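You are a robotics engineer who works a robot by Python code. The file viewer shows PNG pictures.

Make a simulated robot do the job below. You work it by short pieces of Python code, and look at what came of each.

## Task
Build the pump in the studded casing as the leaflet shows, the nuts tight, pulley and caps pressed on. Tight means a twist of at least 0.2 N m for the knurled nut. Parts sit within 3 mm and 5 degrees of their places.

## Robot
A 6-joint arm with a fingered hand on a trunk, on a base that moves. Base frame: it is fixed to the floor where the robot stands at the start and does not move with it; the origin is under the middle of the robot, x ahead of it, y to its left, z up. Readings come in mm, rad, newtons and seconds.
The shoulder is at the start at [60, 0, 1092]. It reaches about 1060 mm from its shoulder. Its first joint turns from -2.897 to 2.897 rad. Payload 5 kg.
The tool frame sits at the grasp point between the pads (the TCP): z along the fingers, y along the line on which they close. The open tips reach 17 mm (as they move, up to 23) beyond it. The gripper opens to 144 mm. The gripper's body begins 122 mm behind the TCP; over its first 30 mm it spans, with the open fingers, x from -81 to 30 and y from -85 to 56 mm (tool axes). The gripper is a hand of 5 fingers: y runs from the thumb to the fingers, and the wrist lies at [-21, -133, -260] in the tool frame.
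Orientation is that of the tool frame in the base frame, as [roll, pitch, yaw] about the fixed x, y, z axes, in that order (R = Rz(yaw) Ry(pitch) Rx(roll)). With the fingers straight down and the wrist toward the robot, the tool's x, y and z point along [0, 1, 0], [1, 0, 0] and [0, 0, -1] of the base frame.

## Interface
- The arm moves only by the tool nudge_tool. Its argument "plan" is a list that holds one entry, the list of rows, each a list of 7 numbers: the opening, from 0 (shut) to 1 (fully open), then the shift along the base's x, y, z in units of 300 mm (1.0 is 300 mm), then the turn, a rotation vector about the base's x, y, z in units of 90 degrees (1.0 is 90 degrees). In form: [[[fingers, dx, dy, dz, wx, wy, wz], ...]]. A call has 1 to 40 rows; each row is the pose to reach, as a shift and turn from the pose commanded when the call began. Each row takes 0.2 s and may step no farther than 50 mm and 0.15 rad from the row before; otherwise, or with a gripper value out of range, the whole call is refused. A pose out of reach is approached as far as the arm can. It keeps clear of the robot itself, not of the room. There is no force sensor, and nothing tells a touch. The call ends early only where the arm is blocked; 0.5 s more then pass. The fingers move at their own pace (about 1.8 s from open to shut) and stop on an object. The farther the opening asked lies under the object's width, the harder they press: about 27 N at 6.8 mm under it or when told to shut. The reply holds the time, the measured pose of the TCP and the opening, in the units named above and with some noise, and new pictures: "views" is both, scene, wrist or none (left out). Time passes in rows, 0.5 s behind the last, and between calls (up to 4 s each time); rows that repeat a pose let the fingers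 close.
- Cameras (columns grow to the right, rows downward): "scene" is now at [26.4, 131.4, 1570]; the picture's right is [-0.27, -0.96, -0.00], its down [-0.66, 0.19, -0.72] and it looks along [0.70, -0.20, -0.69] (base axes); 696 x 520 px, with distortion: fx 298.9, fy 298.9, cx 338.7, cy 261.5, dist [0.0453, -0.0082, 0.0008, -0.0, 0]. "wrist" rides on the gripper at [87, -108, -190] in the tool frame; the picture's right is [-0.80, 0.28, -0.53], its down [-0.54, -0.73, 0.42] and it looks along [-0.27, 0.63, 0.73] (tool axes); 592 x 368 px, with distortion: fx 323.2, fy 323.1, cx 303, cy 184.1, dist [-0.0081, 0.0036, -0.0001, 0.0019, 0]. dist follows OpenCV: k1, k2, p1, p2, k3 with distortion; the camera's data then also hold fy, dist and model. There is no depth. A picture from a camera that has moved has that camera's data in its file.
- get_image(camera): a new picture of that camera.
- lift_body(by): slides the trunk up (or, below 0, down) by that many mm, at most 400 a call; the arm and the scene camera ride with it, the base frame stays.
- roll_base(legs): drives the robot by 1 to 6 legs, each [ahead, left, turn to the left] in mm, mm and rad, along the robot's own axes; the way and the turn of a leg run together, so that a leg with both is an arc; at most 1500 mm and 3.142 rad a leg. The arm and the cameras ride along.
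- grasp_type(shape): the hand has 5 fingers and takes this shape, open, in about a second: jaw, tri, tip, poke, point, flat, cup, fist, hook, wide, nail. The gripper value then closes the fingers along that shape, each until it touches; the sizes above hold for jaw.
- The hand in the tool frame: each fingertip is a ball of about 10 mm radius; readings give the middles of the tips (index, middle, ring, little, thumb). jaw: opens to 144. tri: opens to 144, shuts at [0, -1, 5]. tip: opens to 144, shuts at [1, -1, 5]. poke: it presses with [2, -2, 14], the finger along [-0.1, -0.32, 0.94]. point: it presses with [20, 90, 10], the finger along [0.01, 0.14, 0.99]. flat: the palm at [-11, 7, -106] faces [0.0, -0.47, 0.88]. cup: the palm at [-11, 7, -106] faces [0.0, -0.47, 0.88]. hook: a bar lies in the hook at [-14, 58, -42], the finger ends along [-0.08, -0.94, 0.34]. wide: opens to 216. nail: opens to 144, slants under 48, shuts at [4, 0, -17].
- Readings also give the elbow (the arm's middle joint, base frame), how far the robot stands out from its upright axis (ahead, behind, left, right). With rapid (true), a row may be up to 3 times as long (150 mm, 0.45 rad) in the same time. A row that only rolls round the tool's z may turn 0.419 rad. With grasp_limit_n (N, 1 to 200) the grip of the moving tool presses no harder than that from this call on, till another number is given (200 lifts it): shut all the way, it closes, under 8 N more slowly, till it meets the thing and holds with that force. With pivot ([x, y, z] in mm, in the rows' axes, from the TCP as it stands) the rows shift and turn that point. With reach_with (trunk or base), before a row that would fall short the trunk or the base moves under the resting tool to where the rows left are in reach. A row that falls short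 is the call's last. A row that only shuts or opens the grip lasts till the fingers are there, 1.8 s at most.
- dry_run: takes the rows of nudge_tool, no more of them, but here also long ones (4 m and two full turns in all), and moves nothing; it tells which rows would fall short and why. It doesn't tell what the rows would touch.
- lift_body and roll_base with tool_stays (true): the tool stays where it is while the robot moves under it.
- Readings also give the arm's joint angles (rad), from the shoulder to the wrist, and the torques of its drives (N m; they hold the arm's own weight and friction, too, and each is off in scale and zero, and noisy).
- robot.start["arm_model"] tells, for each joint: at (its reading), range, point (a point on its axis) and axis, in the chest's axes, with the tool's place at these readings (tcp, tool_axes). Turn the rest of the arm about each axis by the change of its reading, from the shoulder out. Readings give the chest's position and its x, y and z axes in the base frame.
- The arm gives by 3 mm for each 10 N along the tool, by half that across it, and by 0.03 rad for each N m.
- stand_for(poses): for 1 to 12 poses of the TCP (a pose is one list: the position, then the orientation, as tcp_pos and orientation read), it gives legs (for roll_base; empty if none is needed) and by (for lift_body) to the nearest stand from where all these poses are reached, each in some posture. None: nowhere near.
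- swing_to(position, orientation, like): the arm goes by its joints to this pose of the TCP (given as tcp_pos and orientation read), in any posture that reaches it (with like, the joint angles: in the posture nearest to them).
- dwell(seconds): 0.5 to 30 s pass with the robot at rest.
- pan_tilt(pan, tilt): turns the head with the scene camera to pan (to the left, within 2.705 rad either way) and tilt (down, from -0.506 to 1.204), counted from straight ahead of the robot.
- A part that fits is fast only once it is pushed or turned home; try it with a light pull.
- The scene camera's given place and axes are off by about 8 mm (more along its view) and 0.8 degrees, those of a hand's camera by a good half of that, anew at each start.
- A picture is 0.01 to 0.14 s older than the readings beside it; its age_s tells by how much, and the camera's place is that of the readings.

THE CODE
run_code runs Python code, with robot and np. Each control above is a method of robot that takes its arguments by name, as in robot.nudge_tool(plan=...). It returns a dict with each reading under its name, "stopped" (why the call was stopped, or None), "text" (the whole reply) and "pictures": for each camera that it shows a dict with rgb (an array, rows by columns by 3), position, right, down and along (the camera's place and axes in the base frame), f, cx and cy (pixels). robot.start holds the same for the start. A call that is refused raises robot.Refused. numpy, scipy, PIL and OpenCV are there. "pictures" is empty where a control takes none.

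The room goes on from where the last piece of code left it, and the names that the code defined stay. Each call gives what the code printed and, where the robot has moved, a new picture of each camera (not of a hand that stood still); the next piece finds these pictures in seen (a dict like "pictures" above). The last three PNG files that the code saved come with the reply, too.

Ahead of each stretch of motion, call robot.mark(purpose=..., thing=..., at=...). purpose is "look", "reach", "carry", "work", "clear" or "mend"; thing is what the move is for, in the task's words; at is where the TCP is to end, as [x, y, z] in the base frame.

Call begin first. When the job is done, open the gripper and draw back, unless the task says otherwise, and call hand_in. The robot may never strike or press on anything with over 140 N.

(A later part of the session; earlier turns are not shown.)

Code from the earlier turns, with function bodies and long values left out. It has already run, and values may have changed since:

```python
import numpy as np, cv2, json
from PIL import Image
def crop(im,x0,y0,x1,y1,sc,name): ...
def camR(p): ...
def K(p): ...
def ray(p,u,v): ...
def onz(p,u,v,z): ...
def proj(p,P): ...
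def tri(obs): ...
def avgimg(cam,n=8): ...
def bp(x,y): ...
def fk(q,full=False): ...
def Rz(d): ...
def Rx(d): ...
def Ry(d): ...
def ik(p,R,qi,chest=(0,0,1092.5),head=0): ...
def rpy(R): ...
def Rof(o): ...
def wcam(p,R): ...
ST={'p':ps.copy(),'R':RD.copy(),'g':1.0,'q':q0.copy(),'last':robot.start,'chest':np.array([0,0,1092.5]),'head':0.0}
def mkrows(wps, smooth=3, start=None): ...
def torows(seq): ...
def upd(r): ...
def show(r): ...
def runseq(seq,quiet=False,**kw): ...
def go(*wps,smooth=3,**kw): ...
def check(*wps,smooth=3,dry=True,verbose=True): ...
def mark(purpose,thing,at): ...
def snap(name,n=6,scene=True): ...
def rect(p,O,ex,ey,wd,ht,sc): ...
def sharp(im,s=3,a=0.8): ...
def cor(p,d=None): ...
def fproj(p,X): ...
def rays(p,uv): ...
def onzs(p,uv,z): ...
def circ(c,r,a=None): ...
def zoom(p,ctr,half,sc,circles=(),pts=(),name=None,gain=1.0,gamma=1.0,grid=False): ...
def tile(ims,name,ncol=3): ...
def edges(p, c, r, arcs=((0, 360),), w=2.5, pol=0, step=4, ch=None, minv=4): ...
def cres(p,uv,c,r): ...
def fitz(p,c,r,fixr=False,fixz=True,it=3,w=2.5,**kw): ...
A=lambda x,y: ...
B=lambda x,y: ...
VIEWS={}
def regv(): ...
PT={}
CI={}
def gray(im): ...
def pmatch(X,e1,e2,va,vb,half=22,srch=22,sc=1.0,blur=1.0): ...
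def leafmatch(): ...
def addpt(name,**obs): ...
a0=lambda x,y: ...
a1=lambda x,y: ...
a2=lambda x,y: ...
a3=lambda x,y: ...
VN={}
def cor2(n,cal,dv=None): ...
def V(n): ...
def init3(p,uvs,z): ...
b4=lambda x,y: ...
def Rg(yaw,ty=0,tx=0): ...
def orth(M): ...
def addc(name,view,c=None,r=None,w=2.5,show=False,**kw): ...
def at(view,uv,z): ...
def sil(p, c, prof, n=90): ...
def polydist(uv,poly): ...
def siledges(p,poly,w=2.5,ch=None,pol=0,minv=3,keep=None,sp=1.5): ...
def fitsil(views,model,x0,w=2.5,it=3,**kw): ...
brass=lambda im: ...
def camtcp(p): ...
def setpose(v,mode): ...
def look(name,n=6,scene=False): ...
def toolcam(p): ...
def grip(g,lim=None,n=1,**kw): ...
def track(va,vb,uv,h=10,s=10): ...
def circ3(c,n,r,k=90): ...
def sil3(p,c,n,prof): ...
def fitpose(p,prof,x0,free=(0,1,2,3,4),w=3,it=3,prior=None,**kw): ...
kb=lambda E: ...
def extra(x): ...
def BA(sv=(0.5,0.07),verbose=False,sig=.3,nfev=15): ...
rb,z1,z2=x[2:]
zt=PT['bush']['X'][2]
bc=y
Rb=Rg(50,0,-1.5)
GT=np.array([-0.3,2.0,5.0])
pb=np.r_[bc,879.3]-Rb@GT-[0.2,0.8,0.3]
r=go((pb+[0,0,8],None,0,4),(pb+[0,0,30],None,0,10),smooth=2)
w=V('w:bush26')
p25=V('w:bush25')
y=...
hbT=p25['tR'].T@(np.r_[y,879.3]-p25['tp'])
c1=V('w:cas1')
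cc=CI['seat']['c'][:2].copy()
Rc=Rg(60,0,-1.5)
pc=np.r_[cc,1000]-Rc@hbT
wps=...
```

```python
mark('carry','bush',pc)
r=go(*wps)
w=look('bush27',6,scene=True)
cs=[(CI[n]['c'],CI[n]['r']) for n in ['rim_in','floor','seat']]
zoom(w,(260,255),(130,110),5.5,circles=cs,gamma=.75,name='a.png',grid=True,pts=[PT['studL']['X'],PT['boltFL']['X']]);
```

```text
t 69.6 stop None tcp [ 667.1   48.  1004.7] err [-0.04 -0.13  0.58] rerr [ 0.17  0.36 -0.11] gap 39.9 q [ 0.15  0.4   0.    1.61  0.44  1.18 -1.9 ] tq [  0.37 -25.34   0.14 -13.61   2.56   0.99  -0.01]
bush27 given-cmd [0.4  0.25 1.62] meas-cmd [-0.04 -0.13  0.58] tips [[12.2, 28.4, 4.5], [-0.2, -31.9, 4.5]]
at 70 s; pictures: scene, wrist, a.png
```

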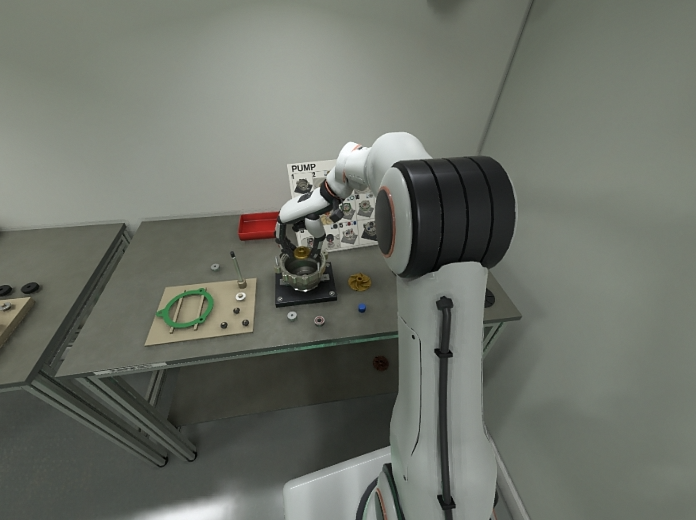

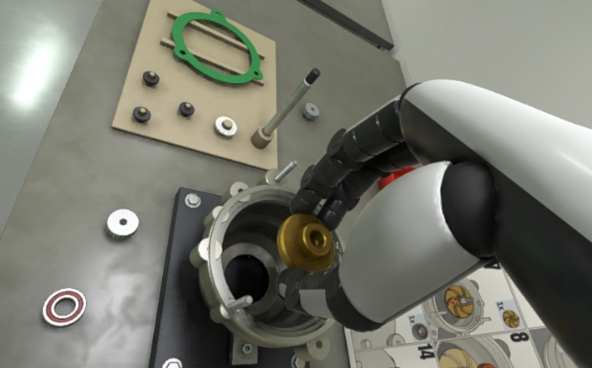

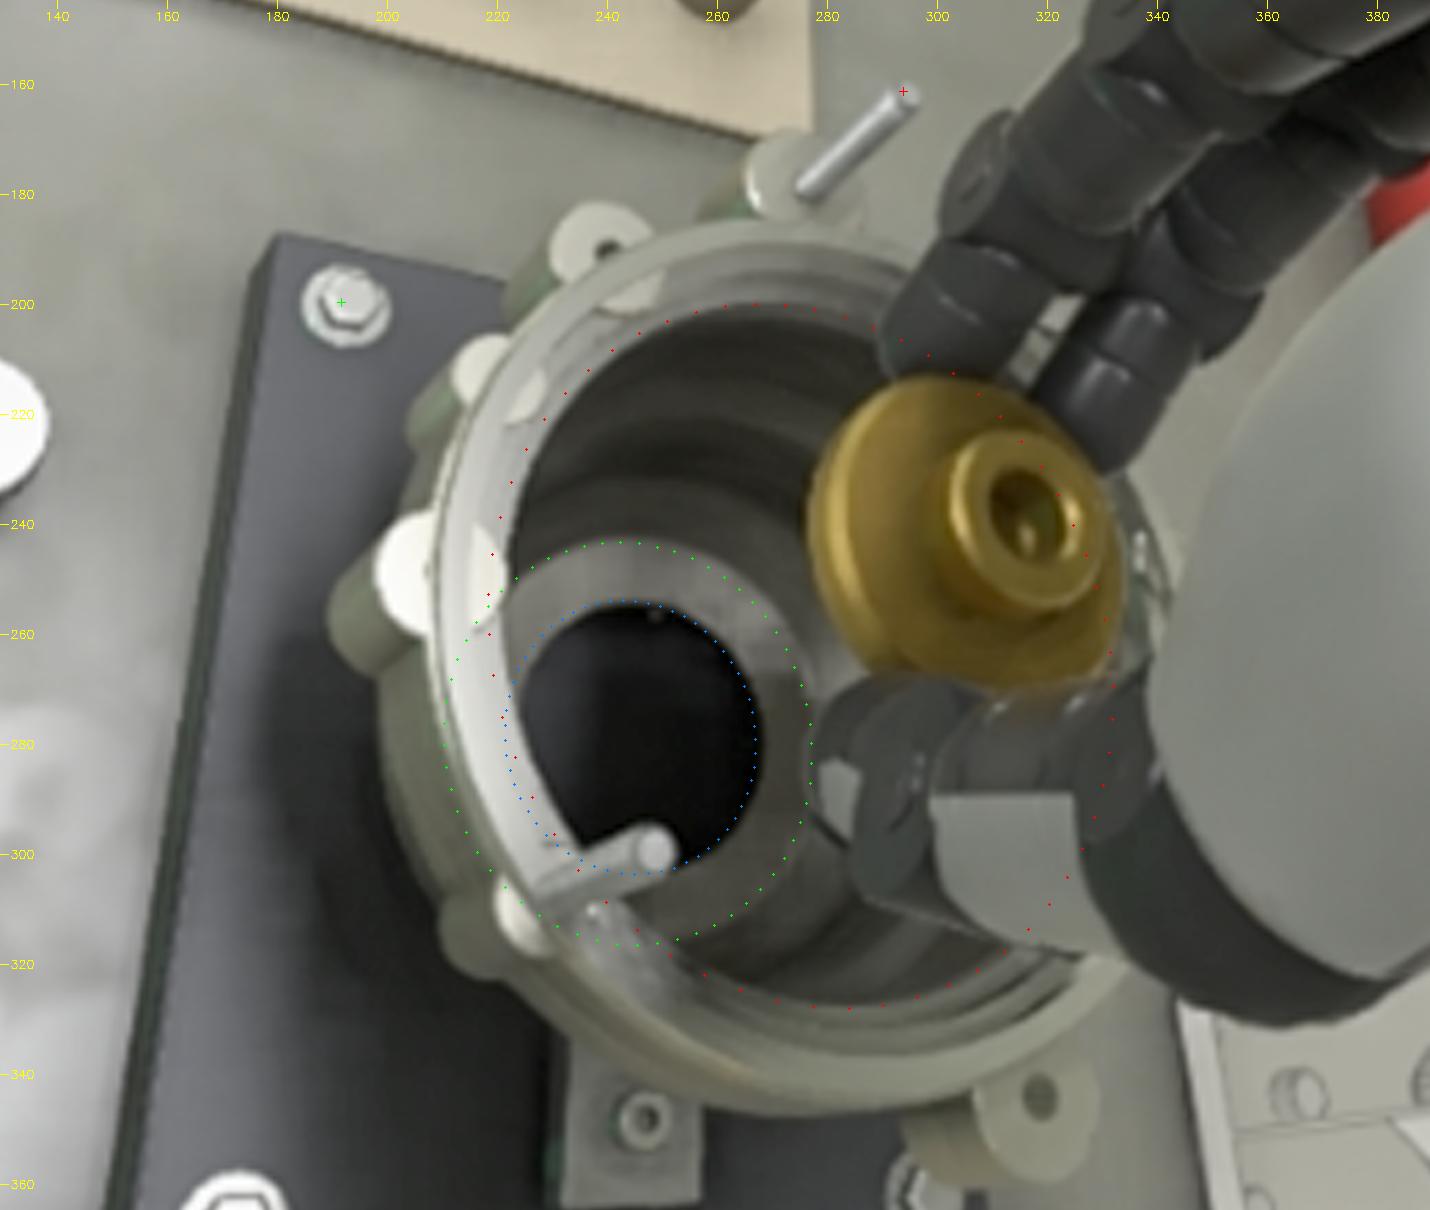

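```python
vw='w:bush27'
def azs(p,c,r,uvs):
    X=onzs(p,uvs,c[2]);return np.degrees(np.arctan2(X[:,1]-c[1],X[:,0]-c[0])).round()
print(azs(w,CI['seat']['c'],24,[(225,265),(245,254),(267,280),(255,301)]),azs(w,CI['rim_in']['c'],54,[(287,203),(222,250),(235,298),(255,319),(310,318)]))
z5=lambda x,y:(130+(x+.5)/5.5-.5,145+(y+.5)/5.5-.5)
addpt('studL',w_bush27=z5(906,96));addpt('ear',w_bush27=z5(1040,1096));addpt('boltFL',w_bush27=z5(347,300))
tile([zoom(w,PT[n]['X'],16,10,pts=[PT[n]['X']],grid=True,gamma=1.5) for n in ['studL','ear','boltFL','nutM','bearing','shafttop','nutL','boardc']],'a.png',4)
```

```text
[146.  84.  -8. -70.] [  74.  171. -147. -123.  -68.]
at 70 s; pictures: a.png
```

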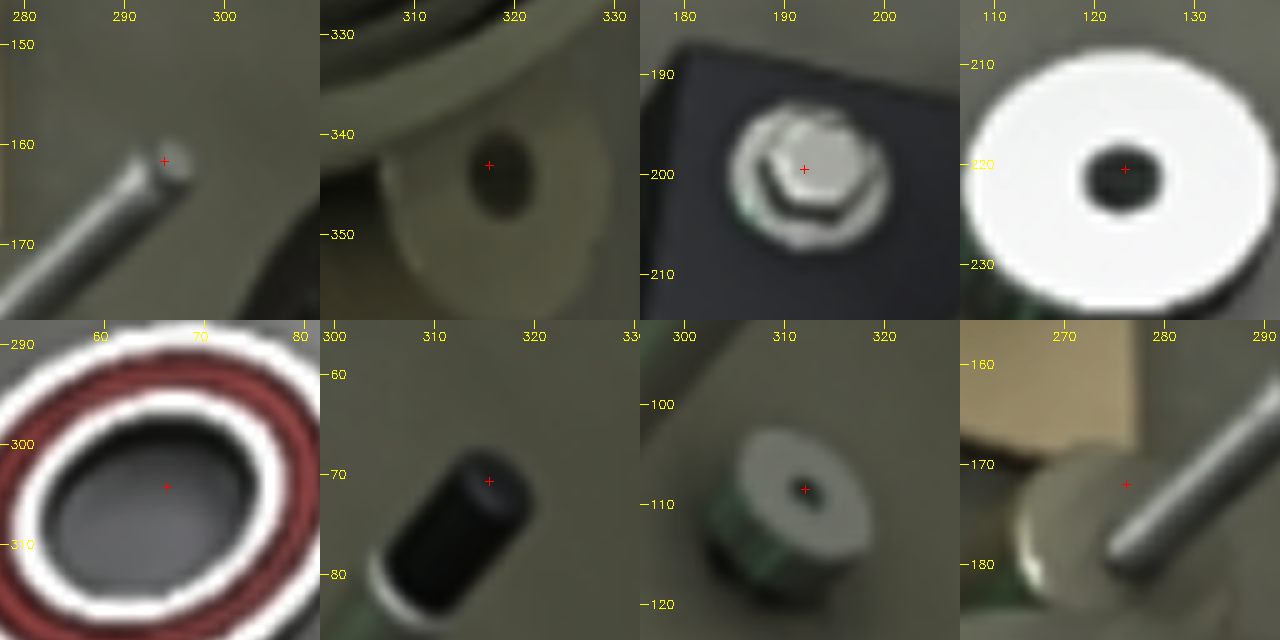

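```python
addpt('studL',w_bush27=(294.7,161.7));addpt('ear',w_bush27=(318.7,344.1));addpt('boltFL',w_bush27=(193.1,198.5));addpt('nutM',w_bush27=(122.9,221.3));addpt('shafttop',w_bush27=(316,71.3));addpt('bearing',w_bush27=(64.6,307))
PT['boltFL']['obs']['w:cas1']=np.array(a2(110,594))
addc('seat',vw,pol=1,arcs=((-65,140),),step=3);addc('floor',vw,pol=-1,arcs=((30,135),),step=3);addc('rim_in',vw,pol=1,arcs=((78,210),(240,285)),step=3,w=4)
BA(verbose=['seat','floor','rim_in'])
for n in ['studL','studB','ear','boltFL','nutM','bearing','shafttop']:print(n,PT[n]['X'],PT[n]['sd'],[np.round(fproj(V(v),PT[n]['X'])-u,1) for v,u in PT[n]['obs'].items()])
w=V(vw);print(VN[vw],VN['w:cas1'])
tl=toolcam(w);p26=toolcam(V('w:bush26'))
x,E=fitpose(w,[(rb,z1-865.4),(rb,z2-865.4)],[*(w['tp']+w['tR']@hbT),0,0],free=(0,1),ch=[1,0,-1],pol=-1,keep=lambda E:(E[:,1]<262));print(w['tR'].T@(x[:3]-w['tp']),hbT)
print(track('w:bush25',vw,(316,238),8)-[316,238],track('w:bush25','w:bush26',(316,238),8)-[316,238])
cs=[(CI[n]['c'],CI[n]['r']) for n in ['rim_in','floor','seat']]
tile([zoom(w,(265,260),(70,90),6,circles=cs,gamma=.6),zoom(V('w:bush26'),(305,240),(35,45),12,gamma=.7),zoom(w,(305,240),(35,45),12,gamma=.7)][::1][:1]+[np.vstack([zoom(V('w:bush25'),(305,240),(35,33),8,gamma=.7,grid=True),zoom(w,(305,240),(35,33),8,gamma=.7,grid=True)])],'a.png')
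```

```text
seat w:bush27 [670.51  48.52 888.  ] 24.48 69 0.12
floor w:bush27 [671.85  48.74 888.  ] 36.57 35 0.01
rim_in w:bush27 [671.23  48.72 960.  ] 53.99 59 0.1
cost 179.8 1605 w [-4.33  4.52 -7.25  0.35 -0.08 -0.1 ] [0.47 0.46 0.69 0.07 0.07 0.07] cam in tool [  90.72 -117.37 -190.33] 
s [ 5.46 -4.8  16.52  0.12 -0.4  -0.23]
rim_in [668.96  48.56 963.  ] 53.19 [0.62 0.43 0.97 0.14] [0.1, 0.1]
floor [668.65  48.69 894.08] 35.32 [0.65 0.43 1.13 0.13] [0.12, 0.04]
seat [668.65  48.67 890.72] 24.32 [0.65 0.43 1.15 0.11] [0.07, 0.12]
studL [ 671.63  120.81 1000.02] [0.64 0.51 0.98] [array([-0.1, -0. ]), array([-0.,  0.]), array([0.1, 0.1])]
studB [727.51  17.78 995.34] [2.24 1.01 4.28] [array([ 0.1, -0. ]), array([-0., -0.])]
ear [686.14 -19.66 968.84] [0.71 0.45 0.93] [array([0.1, 0. ]), array([ 0. , -0.2]), array([ 0., -0.]), array([-0.1, -0. ])]
boltFL [619.86 132.38 885.31] [0.61 0.57 1.48] [array([-0.3, -0.5]), array([-0.2, -0.1]), array([0. , 0.8])]
nutM [558.01 108.23 877.81] [0.7  0.6  1.25] [array([-0.2, -0. ]), array([ 0. , -0.1]), array([0. , 0.1])]
bearing [522.66  38.06 874.02] [0.68 0.54 1.23] [array([0.1, 0.2]), array([ 0.4, -0.1]), array([-0. , -0.2])]
shafttop [ 714.83  234.33 1007.33] [0.58 0.42 0.71] [array([-0.2,  0.2]), array([-0.2,  0.2]), array([ 0.1, -0. ]), array([ 0.1, -0.1])]
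[-0.42 -0.25  0.14 -0.02  0.03 -0.04] [ 0.39 -0.79  0.24  0.16  0.07  0.03]
pose [ 667.91   49.07 1000.75    0.      0.  ] n 70 med 0.14
[-0.13  1.03  4.15] [-1.05  1.14  4.15]
[0.51 1.98] [-0.35 -0.05]
at 70 s; pictures: a.png
```

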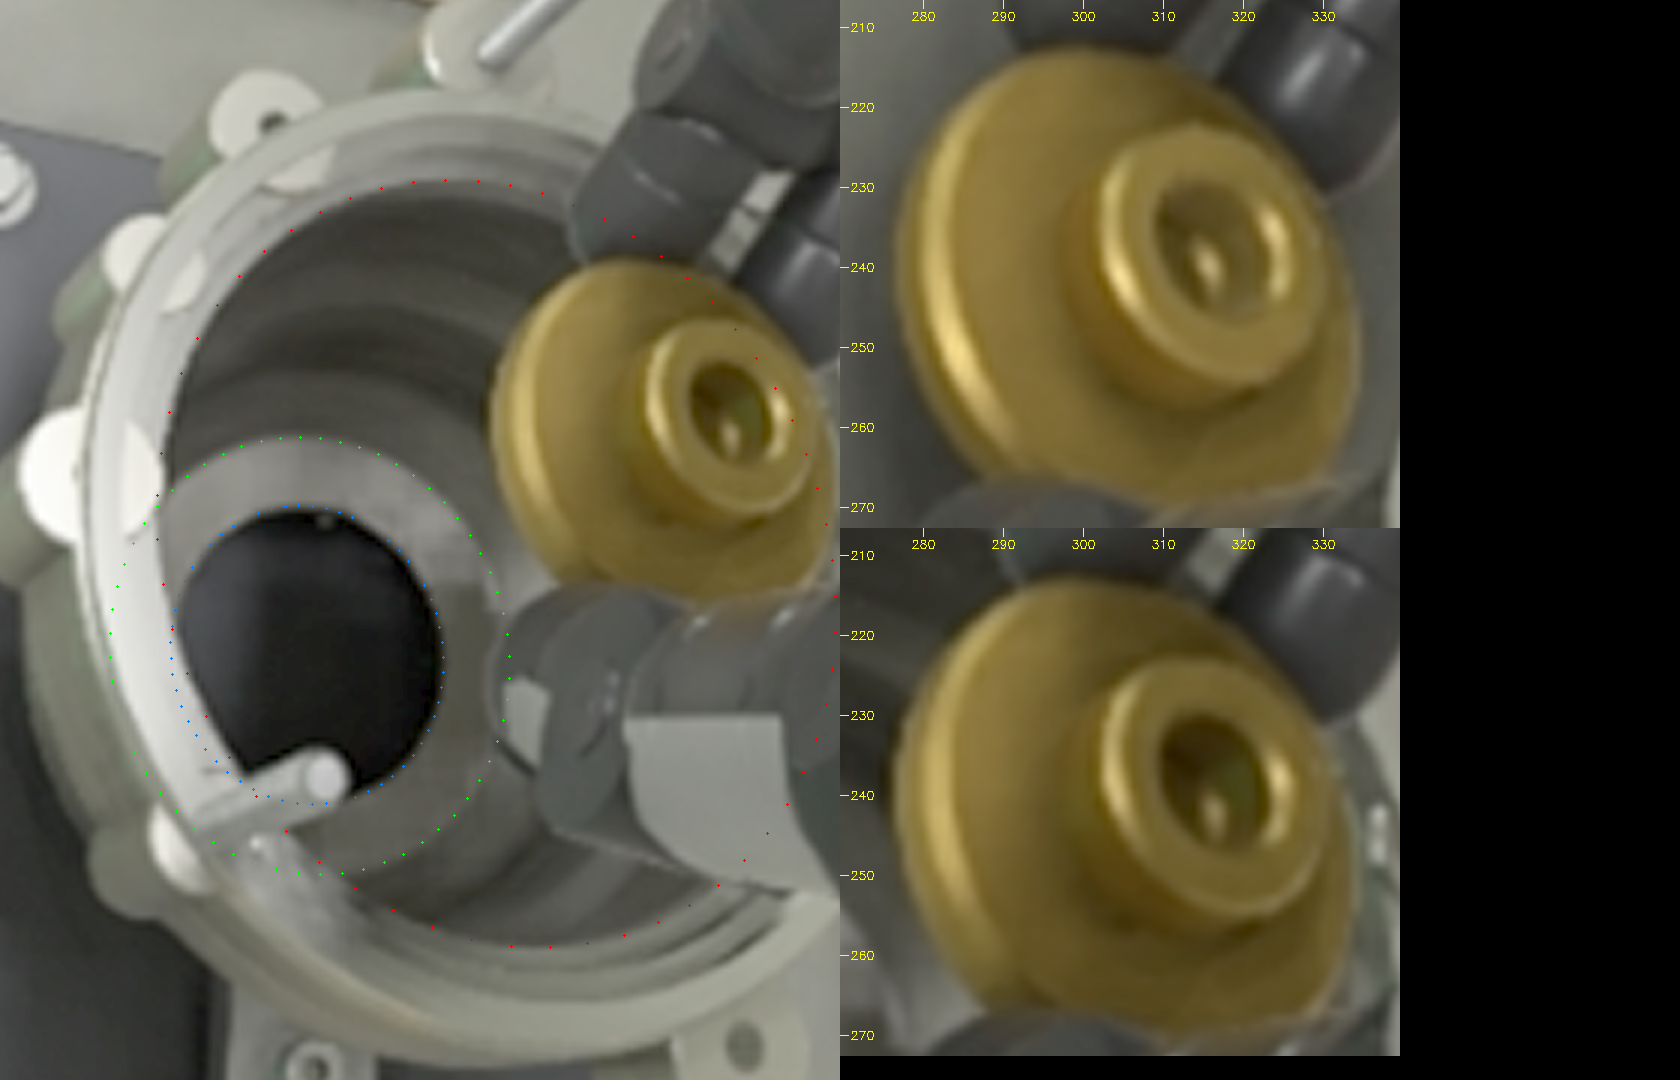

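```python
cc=np.mean([CI[n]['c'][:2] for n in ['rim_in','floor','seat']],0)
hbT=np.array([-0.5,1.3,4.15])
pc=np.r_[cc,957]-Rc@hbT-[0.2,0.1,0.6];print(pc)
mark('carry','bush',pc)
r=go((pc+[0,0,10],Rc,0,14),(pc,Rc,0,5),smooth=2,grasp_limit_n=5);print(r['fingertips'])
w=look('bush28',6);vw='w:bush28'
def casobs(vw,seat=((-20,100),),rim=((78,210),(240,285)),floor=None):
    if seat: addc('seat',vw,pol=1,arcs=seat,step=3)
    if floor: addc('floor',vw,pol=-1,arcs=floor,step=3)
    if rim: addc('rim_in',vw,pol=1,arcs=rim,step=3,w=3)
cs=[(CI[n]['c'],CI[n]['r']) for n in ['rim_in','floor','seat']]
zoom(w,(280,255),(110,110),5.5,circles=cs,gamma=.7,name='a.png',grid=True,pts=[PT[n]['X'] for n in ['studL','boltFL','ear']]);
```

```text
[667.42  47.57 960.51]
t 71.1 stop None tcp [667.8  48.2 964.1] err [0.38 0.63 3.59] rerr [ 0.3  -0.57  0.  ] gap 39.6 q [ 0.15  0.44  0.    1.67  0.52  1.09 -1.97] tq [ -0.37 -22.49   0.22 -12.38   2.46   0.36   0.02]
[[11.8, 28.2, 5.8], [-11.6, 29.3, 4.8], [-35.9, -6.5, -92.0], [-52.2, -7.9, -98.3], [0.8, -34.0, 4.6]]
bush28 given-cmd [ 1.33 -0.52  3.13] meas-cmd [0.38 0.63 3.59] tips [[11.8, 28.2, 5.8], [0.8, -34.0, 4.6]]
at 71 s; pictures: scene, wrist, a.png
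```

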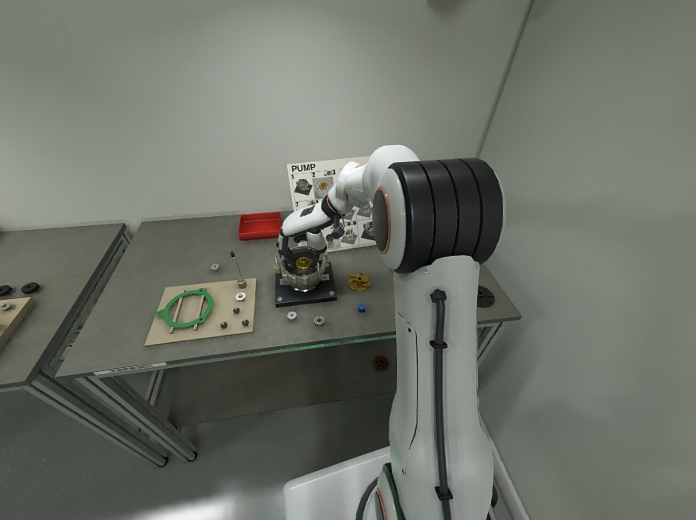

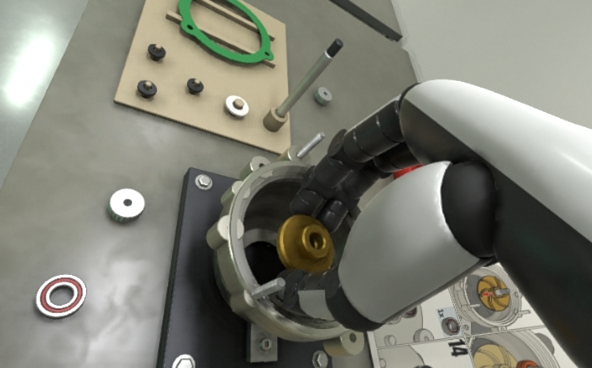

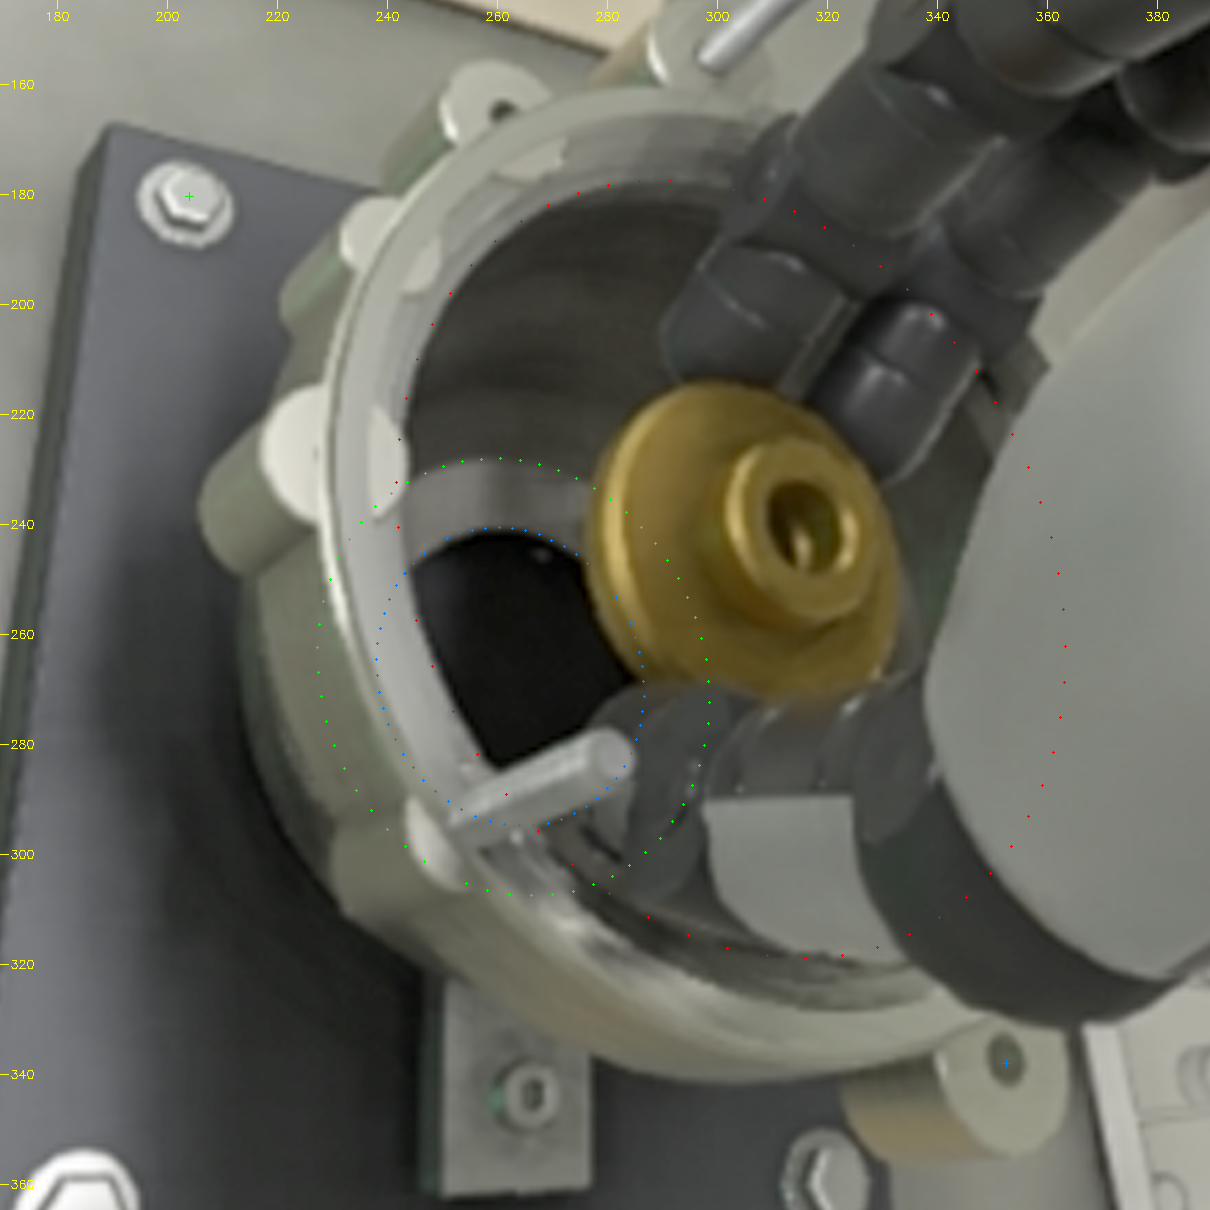

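```python
pc=pc+[0,0,9.5]
r=go((pc,Rc,0,5),smooth=1);print(r['fingertips'])
w=look('bush29',8);vw='w:bush29'
for n,h in [('studL',5),('ear',7),('boltFL',7),('nutM',8),('shafttop',5)]:
    u0=PT[n]['obs']['w:bush27'];g0=fproj(w,PT[n]['X'])+u0-fproj(V('w:bush27'),PT[n]['X'])
    a=gray(VIEWS['w:bush27']['rgb']).astype(np.uint8);b=gray(w['rgb']).astype(np.uint8)
    u,st,e=cv2.calcOpticalFlowPyrLK(a,b,np.array([u0],np.float32),np.array([g0],np.float32),winSize=(2*h+1,2*h+1),maxLevel=0,flags=cv2.OPTFLOW_USE_INITIAL_FLOW)
    print(n,u[0]-g0);addpt(n,w_bush29=u[0])
casobs(vw,seat=((65,125),),floor=((65,120),),rim=((85,210),(240,270)))
BA(verbose=['seat','floor','rim_in']);w=V(vw);print(VN[vw])
cc=np.mean([CI[n]['c'][:2] for n in ['rim_in','floor','seat']],0)
c0=w['tp']+w['tR']@hbT
x,E=fitpose(w,[(23.9,-2.2),(23.9,2.6)],[*c0,0,0],free=(0,1),ch=[1,0,-1],pol=-1,keep=lambda E:(E[:,1]<264));print(x[:2]-cc)
x2,E2=fitpose(w,[(23.9,-2.2),(23.9,2.6)],[*c0,0,0],free=(0,1,2),ch=[1,0,-1],pol=-1,keep=lambda E:(E[:,1]<264));print(x2[:2]-cc,x2[2]-c0[2])
cb,r_,uv,e=fitz(w,x[:3]+[0,0,14.6],6.7,pol=1,step=8);print('bore',cb[:2]-cc,r_,e)
zoom(w,(305,240),(42,42),11,circles=[(cb,r_),(x[:3]+[0,0,-2.2],23.9),(x[:3]+[0,0,2.6],23.9),(x[:3]+[0,0,14.6],11)],gamma=.7,name='a.png');
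```

```text
t 71.9 stop None tcp [667.3  48.1 968.6] err [-0.12  0.53 -1.41] rerr [ 0.04 -0.09  0.  ] gap 39.7 q [ 0.15  0.43  0.    1.66  0.5   1.1  -1.95] tq [  0.13 -25.23   0.04 -13.43   2.29   1.16   0.03]
[[11.8, 28.2, 5.8], [-12.3, 29.8, 5.9], [-35.9, -6.5, -92.0], [-52.2, -7.9, -98.3], [0.6, -33.1, 5.4]]
bush29 given-cmd [-0.07 -0.43 -0.23] meas-cmd [-0.12  0.53 -1.41] tips [[11.8, 28.2, 5.8], [0.6, -33.1, 5.4]]
studL [-0.36  1.63]
ear [-0.62  1.77]
boltFL [-0.57  1.44]
nutM [-0.41  1.59]
shafttop [-0.57  1.28]
seat w:bush29 [668.43  47.1  890.72] 24.44 20 0.01
floor w:bush29 [668.05  44.04 894.08] 38.36 19 0.09
rim_in w:bush29 [668.26  47.29 963.  ] 52.96 47 0.11
cost 189.5 1665 w [-4.32  4.68 -7.    0.31 -0.1  -0.08] [0.46 0.45 0.66 0.06 0.07 0.07] cam in tool [  90.55 -117.33 -190.08] 
s [ 5.76 -4.41 16.61  0.09 -0.39 -0.22]
rim_in [669.31  48.36 962.56] 53.23 [0.57 0.4  0.85 0.12] [0.09, 0.09, 0.1]
floor [669.07  48.47 893.55] 35.36 [0.59 0.41 0.99 0.12] [0.11, 0.07, 0.12]
seat [669.04  48.43 890.35] 24.32 [0.59 0.4  1.   0.1 ] [0.1, 0.12, 0.09]
[ 0.22 -0.61  0.04 -0.06 -0.01 -0.03]
pose [668.51  48.02 965.19   0.     0.  ] n 84 med 0.27
[-0.63 -0.4 ]
pose [670.57  49.19 962.65   0.     0.  ] n 83 med 0.13
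[1.43 0.77] -2.5359717249477853
bore [-1.01 -1.24] 6.142032880528681 0.1371636006139754
at 72 s; pictures: scene, wrist, a.png
```

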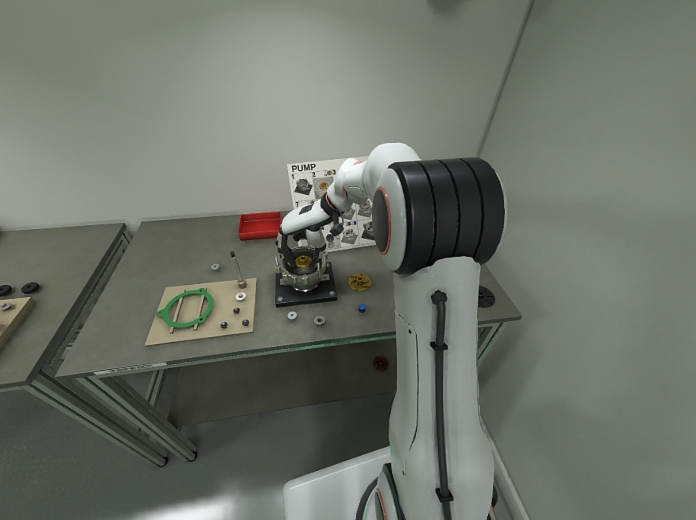

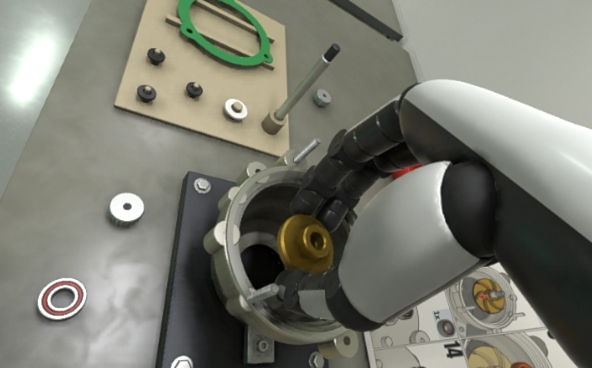

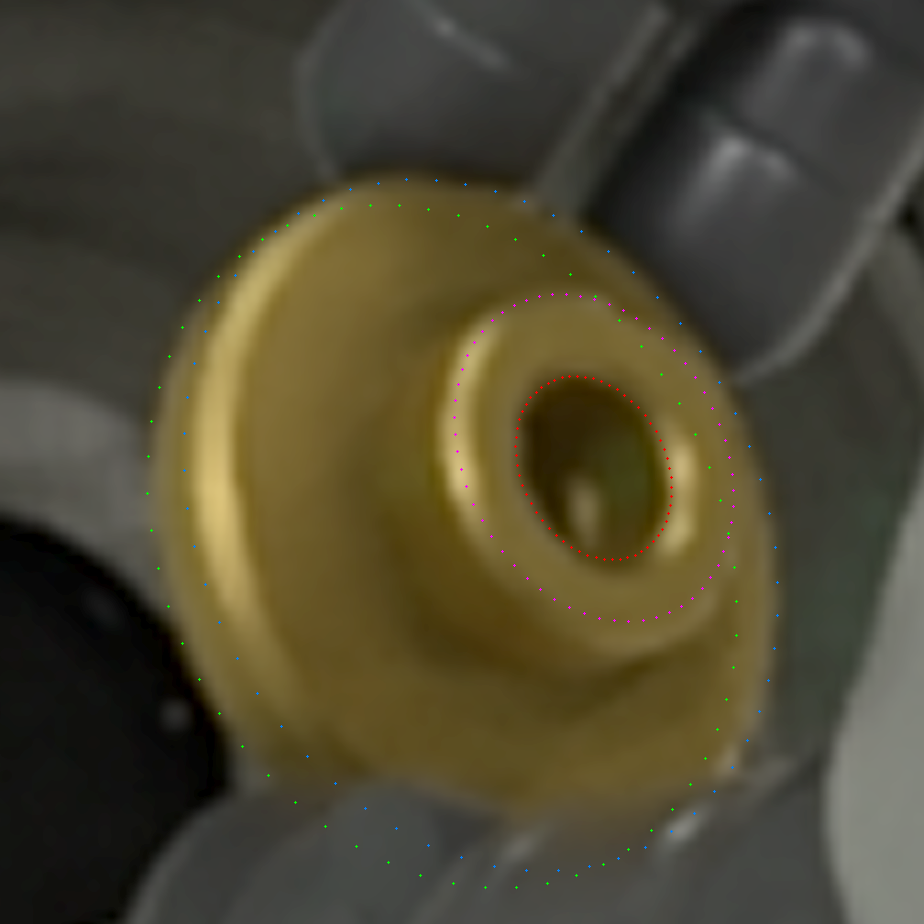

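```python
pc=pc+[0.5,0.6,0]
r=go((pc,Rc,0,5),smooth=1)
mark('clear','bush',pc+[0,0,45])
r=grip(0.35);print(r['fingertips'])
r=go((pc+[0,0,45],Rc,0.35,16),smooth=2)
w=look('bush30',6,scene=True)
cs=[(CI[n]['c'],CI[n]['r']) for n in ['rim_in','floor','seat']]
tile([zoom(w,CI['seat']['c'],(55,55),8,circles=cs,gamma=.7,grid=True),zoom(V('s:bush30'),(302,268),(30,30),14,circles=cs,gamma=.7)],'a.png')
```

```text
t 72.1 stop None tcp [667.5  48.  968.4] err [-0.42 -0.17 -1.61] rerr [-0.08  0.05  0.  ] gap 39.7 q [ 0.15  0.43  0.    1.66  0.5   1.1  -1.94] tq [  0.1  -25.28   0.4  -13.3    2.26   1.32   0.04]
t 73.5 stop None tcp [667.4  47.8 968.8] err [-0.52 -0.37 -1.21] rerr [-0.08  0.05  0.  ] gap 48.4 q [ 0.15  0.43  0.    1.66  0.5   1.11 -1.94] tq [  0.22 -24.96   0.05 -12.72   2.23   1.09   0.02]
[[12.3, 35.5, 5.4], [-12.4, 36.2, 5.4], [-35.5, -10.7, -79.0], [-50.5, -11.3, -88.3], [-0.5, -37.0, 4.3]]
t 74.7 stop None tcp [ 667.8   48.2 1015.2] err [-0.12  0.03  0.19] rerr [-0.14 -0.05  0.  ] gap 48.5 q [ 0.15  0.39  0.    1.6   0.42  1.19 -1.89] tq [  0.78 -24.91   0.08 -13.41   2.23   0.98   0.06]
bush30 given-cmd [-0.46  1.08  1.  ] meas-cmd [-0.12  0.03  0.19] tips [[12.3, 35.5, 5.4], [-0.5, -37.0, 4.3]]
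at 75 s; pictures: scene, wrist, a.png
```

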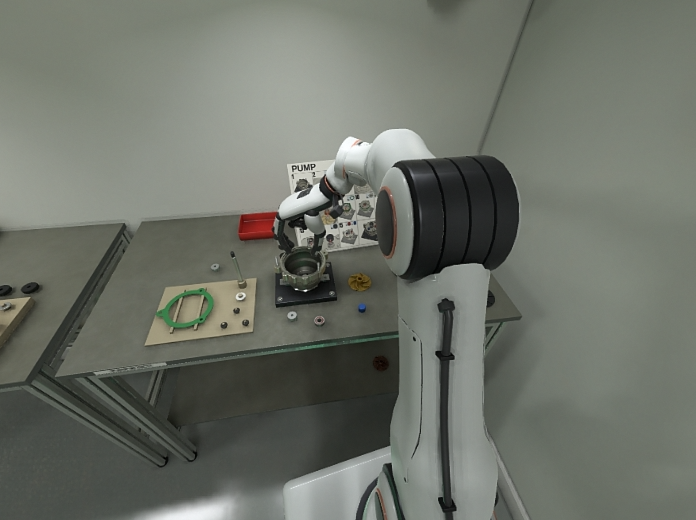

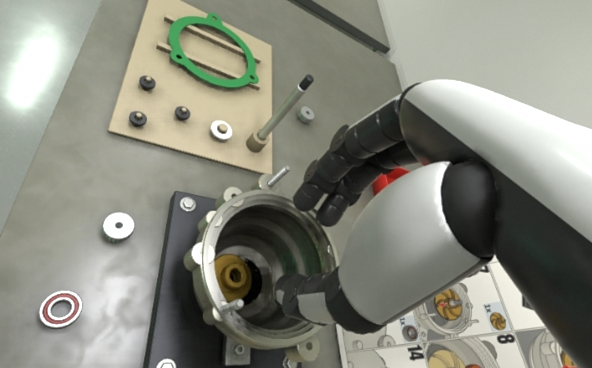

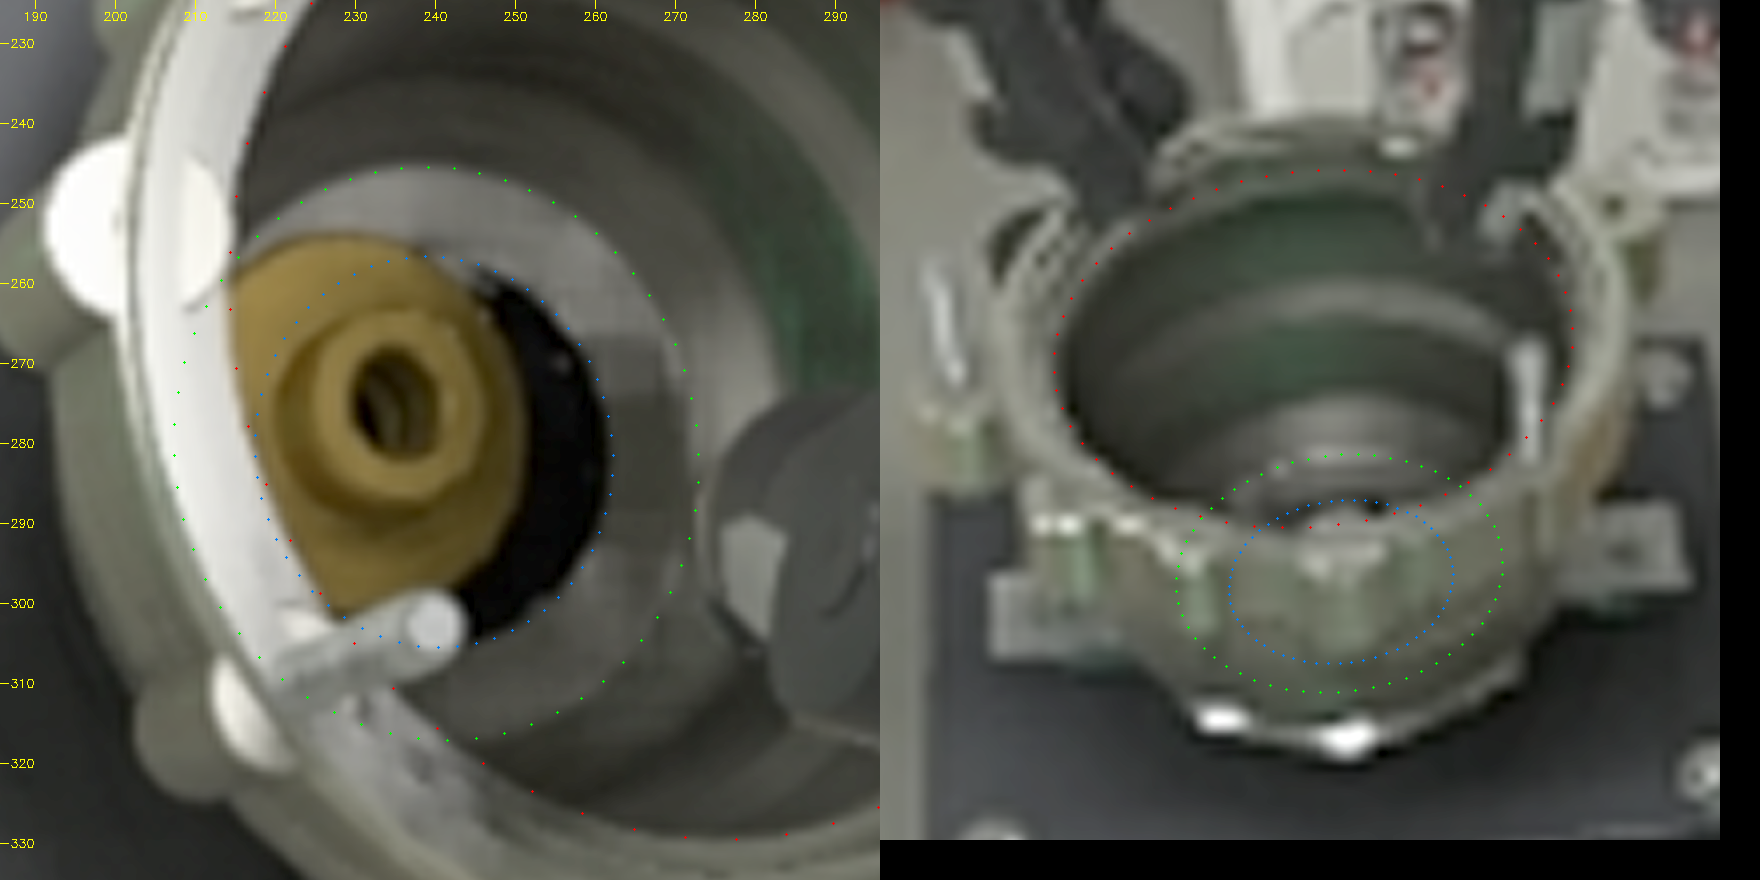

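```python
def lk(n,src,dst,h=7):
    u0=PT[n]['obs'][src];g0=fproj(V(dst),PT[n]['X'])+u0-fproj(V(src),PT[n]['X'])
    H,Wd=VIEWS[dst]['rgb'].shape[:2]
    if not(h<g0[0]<Wd-h and h<g0[1]<H-h): return
    a=gray(VIEWS[src]['rgb']).astype(np.uint8);b=gray(VIEWS[dst]['rgb']).astype(np.uint8)
    u,st,e=cv2.calcOpticalFlowPyrLK(a,b,np.array([u0],np.float32),np.array([g0],np.float32),winSize=(2*h+1,2*h+1),maxLevel=0,flags=cv2.OPTFLOW_USE_INITIAL_FLOW)
    print(n,np.round(u[0]-g0,1),end='; ')
    if np.linalg.norm(u[0]-g0)<3.5: PT[n]['obs'][dst]=u[0].astype(float)
vw='w:bush30'
for n,h in [('studL',5),('ear',7),('boltFL',7),('nutM',8),('shafttop',5)]: lk(n,'w:bush27',vw,h)
casobs(vw,seat=((-60,50),),floor=((30,125),),rim=((85,210),(240,285)))
BA(verbose=['seat','rim_in']);w=V(vw)
cc=np.mean([CI[n]['c'][:2] for n in ['rim_in','floor','seat']],0)
for z in (905,908,911):
    cb,r_,uv,e=fitz(w,at(vw,(235,275),z),6.5,pol=1,step=8);print('bore',cb,r_,e)
x,E=fitpose(w,[(23.9,1),(23.9,5.5)],[656,53,893,0,0],free=(0,1),ch=[1,0,-1],pol=-1,w=5,keep=lambda E:(E[:,0]>219)&(E[:,1]<296)&((E[:,0]>232)|(E[:,1]<260)))
tile([zoom(w,(235,277),30,14,circles=[(x[:3]+[0,0,5.5],23.9),(x[:3]+[0,0,17.5],11.5),(x[:3]+[0,0,9],12)],gamma=.8),zoom(V('w:bush9'),(95,165),(60,110),4,grid=True),zoom(V('w:bush29'),(300,90),(50,55),8,grid=True)],'a.png')
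```

```text
studL [-0.2 -0.4]; ear [-0.4  0. ]; boltFL [-0.5 -0.1]; nutM [-0.8  0. ]; shafttop [-0.5 -0.3]; seat w:bush30 [668.91  48.55 890.35] 23.96 37 0.11
floor w:bush30 [668.64  48.06 893.55] 35.79 32 0.01
rim_in w:bush30 [668.96  48.42 962.56] 53.29 57 0.11
cost 195.6 1745 w [-4.35  4.66 -7.04  0.32 -0.11 -0.08] [0.46 0.44 0.64 0.06 0.07 0.07] cam in tool [  90.6  -117.35 -190.11] 
s [ 5.85 -4.48 16.5   0.09 -0.38 -0.21]
rim_in [669.26  48.33 962.56] 53.26 [0.54 0.39 0.83 0.12] [0.09, 0.09, 0.1, 0.08]
seat [668.98  48.41 890.29] 24.31 [0.57 0.39 0.97 0.09] [0.1, 0.1, 0.09, 0.09]
bore [657.31  51.05 905.  ] 6.033301898031779 0.17223940995465137
bore [656.    50.41 908.  ] 5.972898564384707 0.17302575068838327
bore [655.81  49.62 911.  ] 6.89446993207809 0.11999166027261589
pose [653.59  49.48 893.     0.     0.  ] n 44 med 0.13
at 75 s; pictures: none, as the robot has not moved
```

View /workdir/runs/start0/a.png

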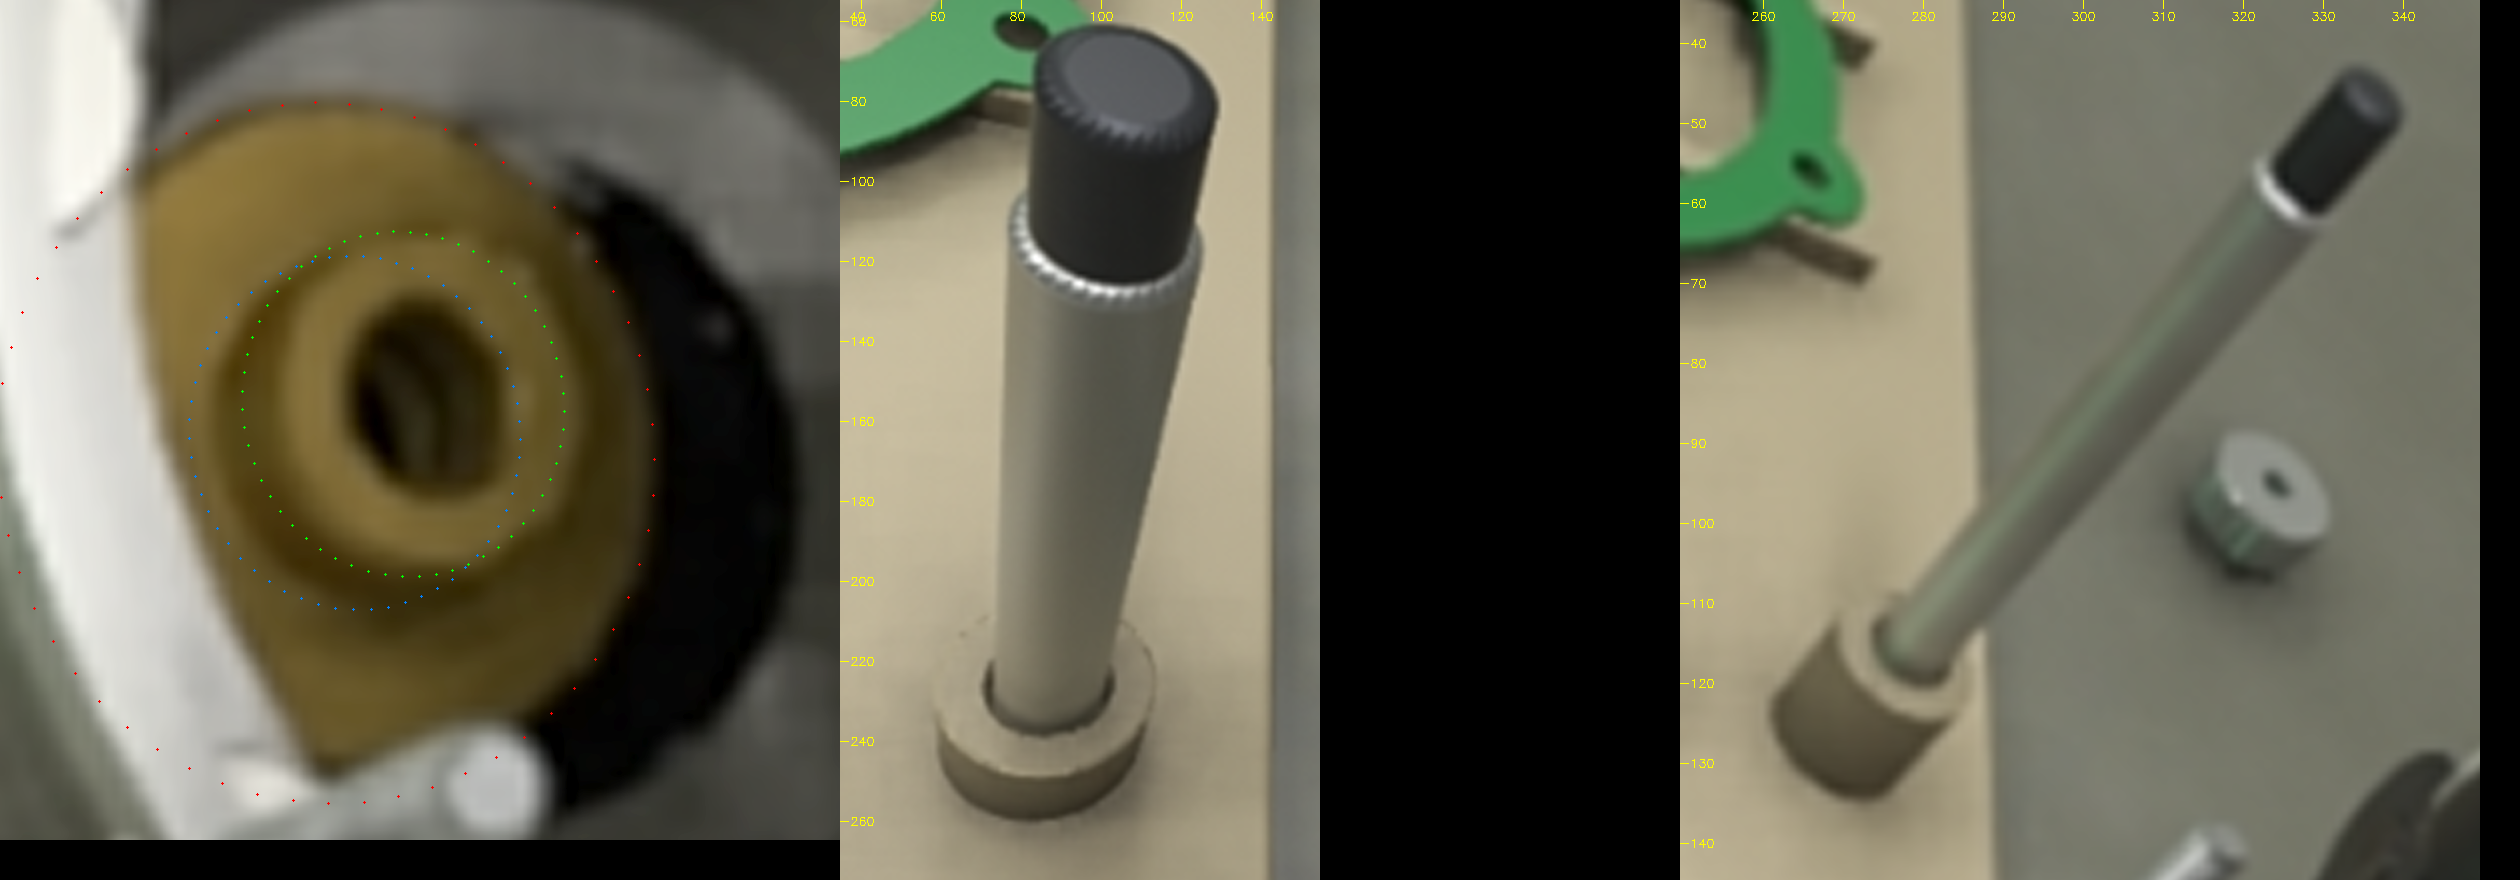

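```python
_tile=tile
def tile(ims,name,ncol=3):
    _tile(ims,name,ncol);im=Image.open(name);m=max(im.size)
    if m>1900: im.resize((int(im.size[0]*1900/m),int(im.size[1]*1900/m)),Image.LANCZOS).save(name)
z4=lambda x,y:(35+(x-840+.5)/4-.5,55+(y+.5)/4-.5)
z8=lambda x,y:(250+(x-1680+.5)/8-.5,35+(y+.5)/8-.5)
for n,a,b in [('top',(1127,79),(2366,97)),('shoulder',(1106,232),(2294,182)),('holdertop',(1047,685),(1908,652))]:
    print(n,tri([(V('w:bush9'),*z4(*a)),(V('w:bush29'),*z8(*b))]))
print(onz(V('w:bush29'),*z8(1845,745),866),PT['boardc']['X'])
for yaw in (-7,10):
  q=ST['q']
  for p_ in [(715,234,1040),(715,234,965),(690,150,1080),(655,50,1060),(669,48,980)]:
    q,e=ik(p_,Rg(yaw),q,ST['chest']);print(yaw,p_,q,round(e,1))
```

```text
top (array([ 715.  ,  235.03, 1006.22]), [array([-0.5, -0.8]), array([0. , 0.2])])
shoulder (array([714.36, 233.72, 992.14]), [array([-1.7, -2.1]), array([0.2, 0.7])])
holdertop (array([714.39, 233.54, 892.57]), [array([-0.5, -0.4]), array([0.1, 0.2])])
[717.72 235.51 866.  ] [738.58 190.94 866.11]
-7 (715, 234, 1040) [-0.42  0.38  0.    1.54 -0.71  0.82  0.62] 0.0
-7 (715, 234, 965) [-0.42  0.45  0.    1.63 -0.78  0.66  0.81] 0.0
-7 (690, 150, 1080) [-0.29  0.21  0.    1.67 -0.59  0.8   0.43] 0.0
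-7 (655, 50, 1060) [-0.1   0.08  0.    1.89 -0.42  0.65  0.23] 0.0
-7 (669, 48, 980) [-0.09  0.2   0.    1.95 -0.46  0.44  0.39] 0.0
10 (715, 234, 1040) [-0.35  0.36  0.    1.57 -0.36  0.67  0.12] 0.0
10 (715, 234, 965) [-0.35  0.43  0.    1.66 -0.38  0.49  0.25] 0.0
10 (690, 150, 1080) [-0.21  0.2   0.    1.68 -0.22  0.71 -0.13] 0.0
10 (655, 50, 1060) [-0.01  0.09  0.    1.87  0.02  0.64 -0.45] 0.0
10 (669, 48, 980) [-0.01  0.21  0.    1.93  0.17  0.43 -0.5 ] 0.0
at 75 s; pictures: none, as the robot has not moved
```

```python
Rs_=Rg(-7,0,-1);GS=np.array([-0.2,3.7,5.0])
psh=np.array([714.7,234.2,966])-Rs_@GS-[0.1,0.6,0]
wps=[(np.array([680,100,1050.]),Rg(40,0,-1),0.3,40),(psh+[0,0,72],Rs_,0.24,35),(psh+[0,0,15],Rs_,0.24,25),(psh,Rs_,0.24,10)]
Q=check(*wps,dry=False)
mark('reach','shaft',psh)
r=go(*wps);print(r['fingertips'])
w=look('sh1',4)
tile([zoom(w,(270,240),(110,110),4,gamma=.7,grid=True,circles=[([714.7,234.2,1007],3.6),([714.7,234.2,966],6),([714.5,233.7,892.5],12)],pts=w['tp']+w['tips']@w['tR'].T)],'a.png')
```

```text
rows 17 maxerr 0.0 qend [-0.42  0.43  0.    1.66 -0.81  0.65  0.84] min|q6| 0.6 maxdq [0.06 0.04 0.   0.05 0.22 0.11 0.34]
t 78.4 stop None tcp [710.9 235.4 970.3] err [ 0.03  1.14 -0.63] rerr [0.19 0.14 0.14] gap 35.8 q [-0.42  0.43  0.    1.66 -0.8   0.65  0.83] tq [  0.02 -26.22   0.16 -13.67  -1.31  -2.32   0.02]
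[[12.7, 27.4, 5.9], [-11.7, 28.3, 4.8], [-35.5, -10.7, -79.0], [-51.0, -11.3, -87.7], [0.1, -28.0, 4.0]]
sh1 given-cmd [-0.94  1.99 -1.13] meas-cmd [ 0.03  1.14 -0.63] tips [[12.7, 27.4, 5.9], [0.1, -28.0, 4.0]]
at 78 s; pictures: scene, wrist, a.png
```

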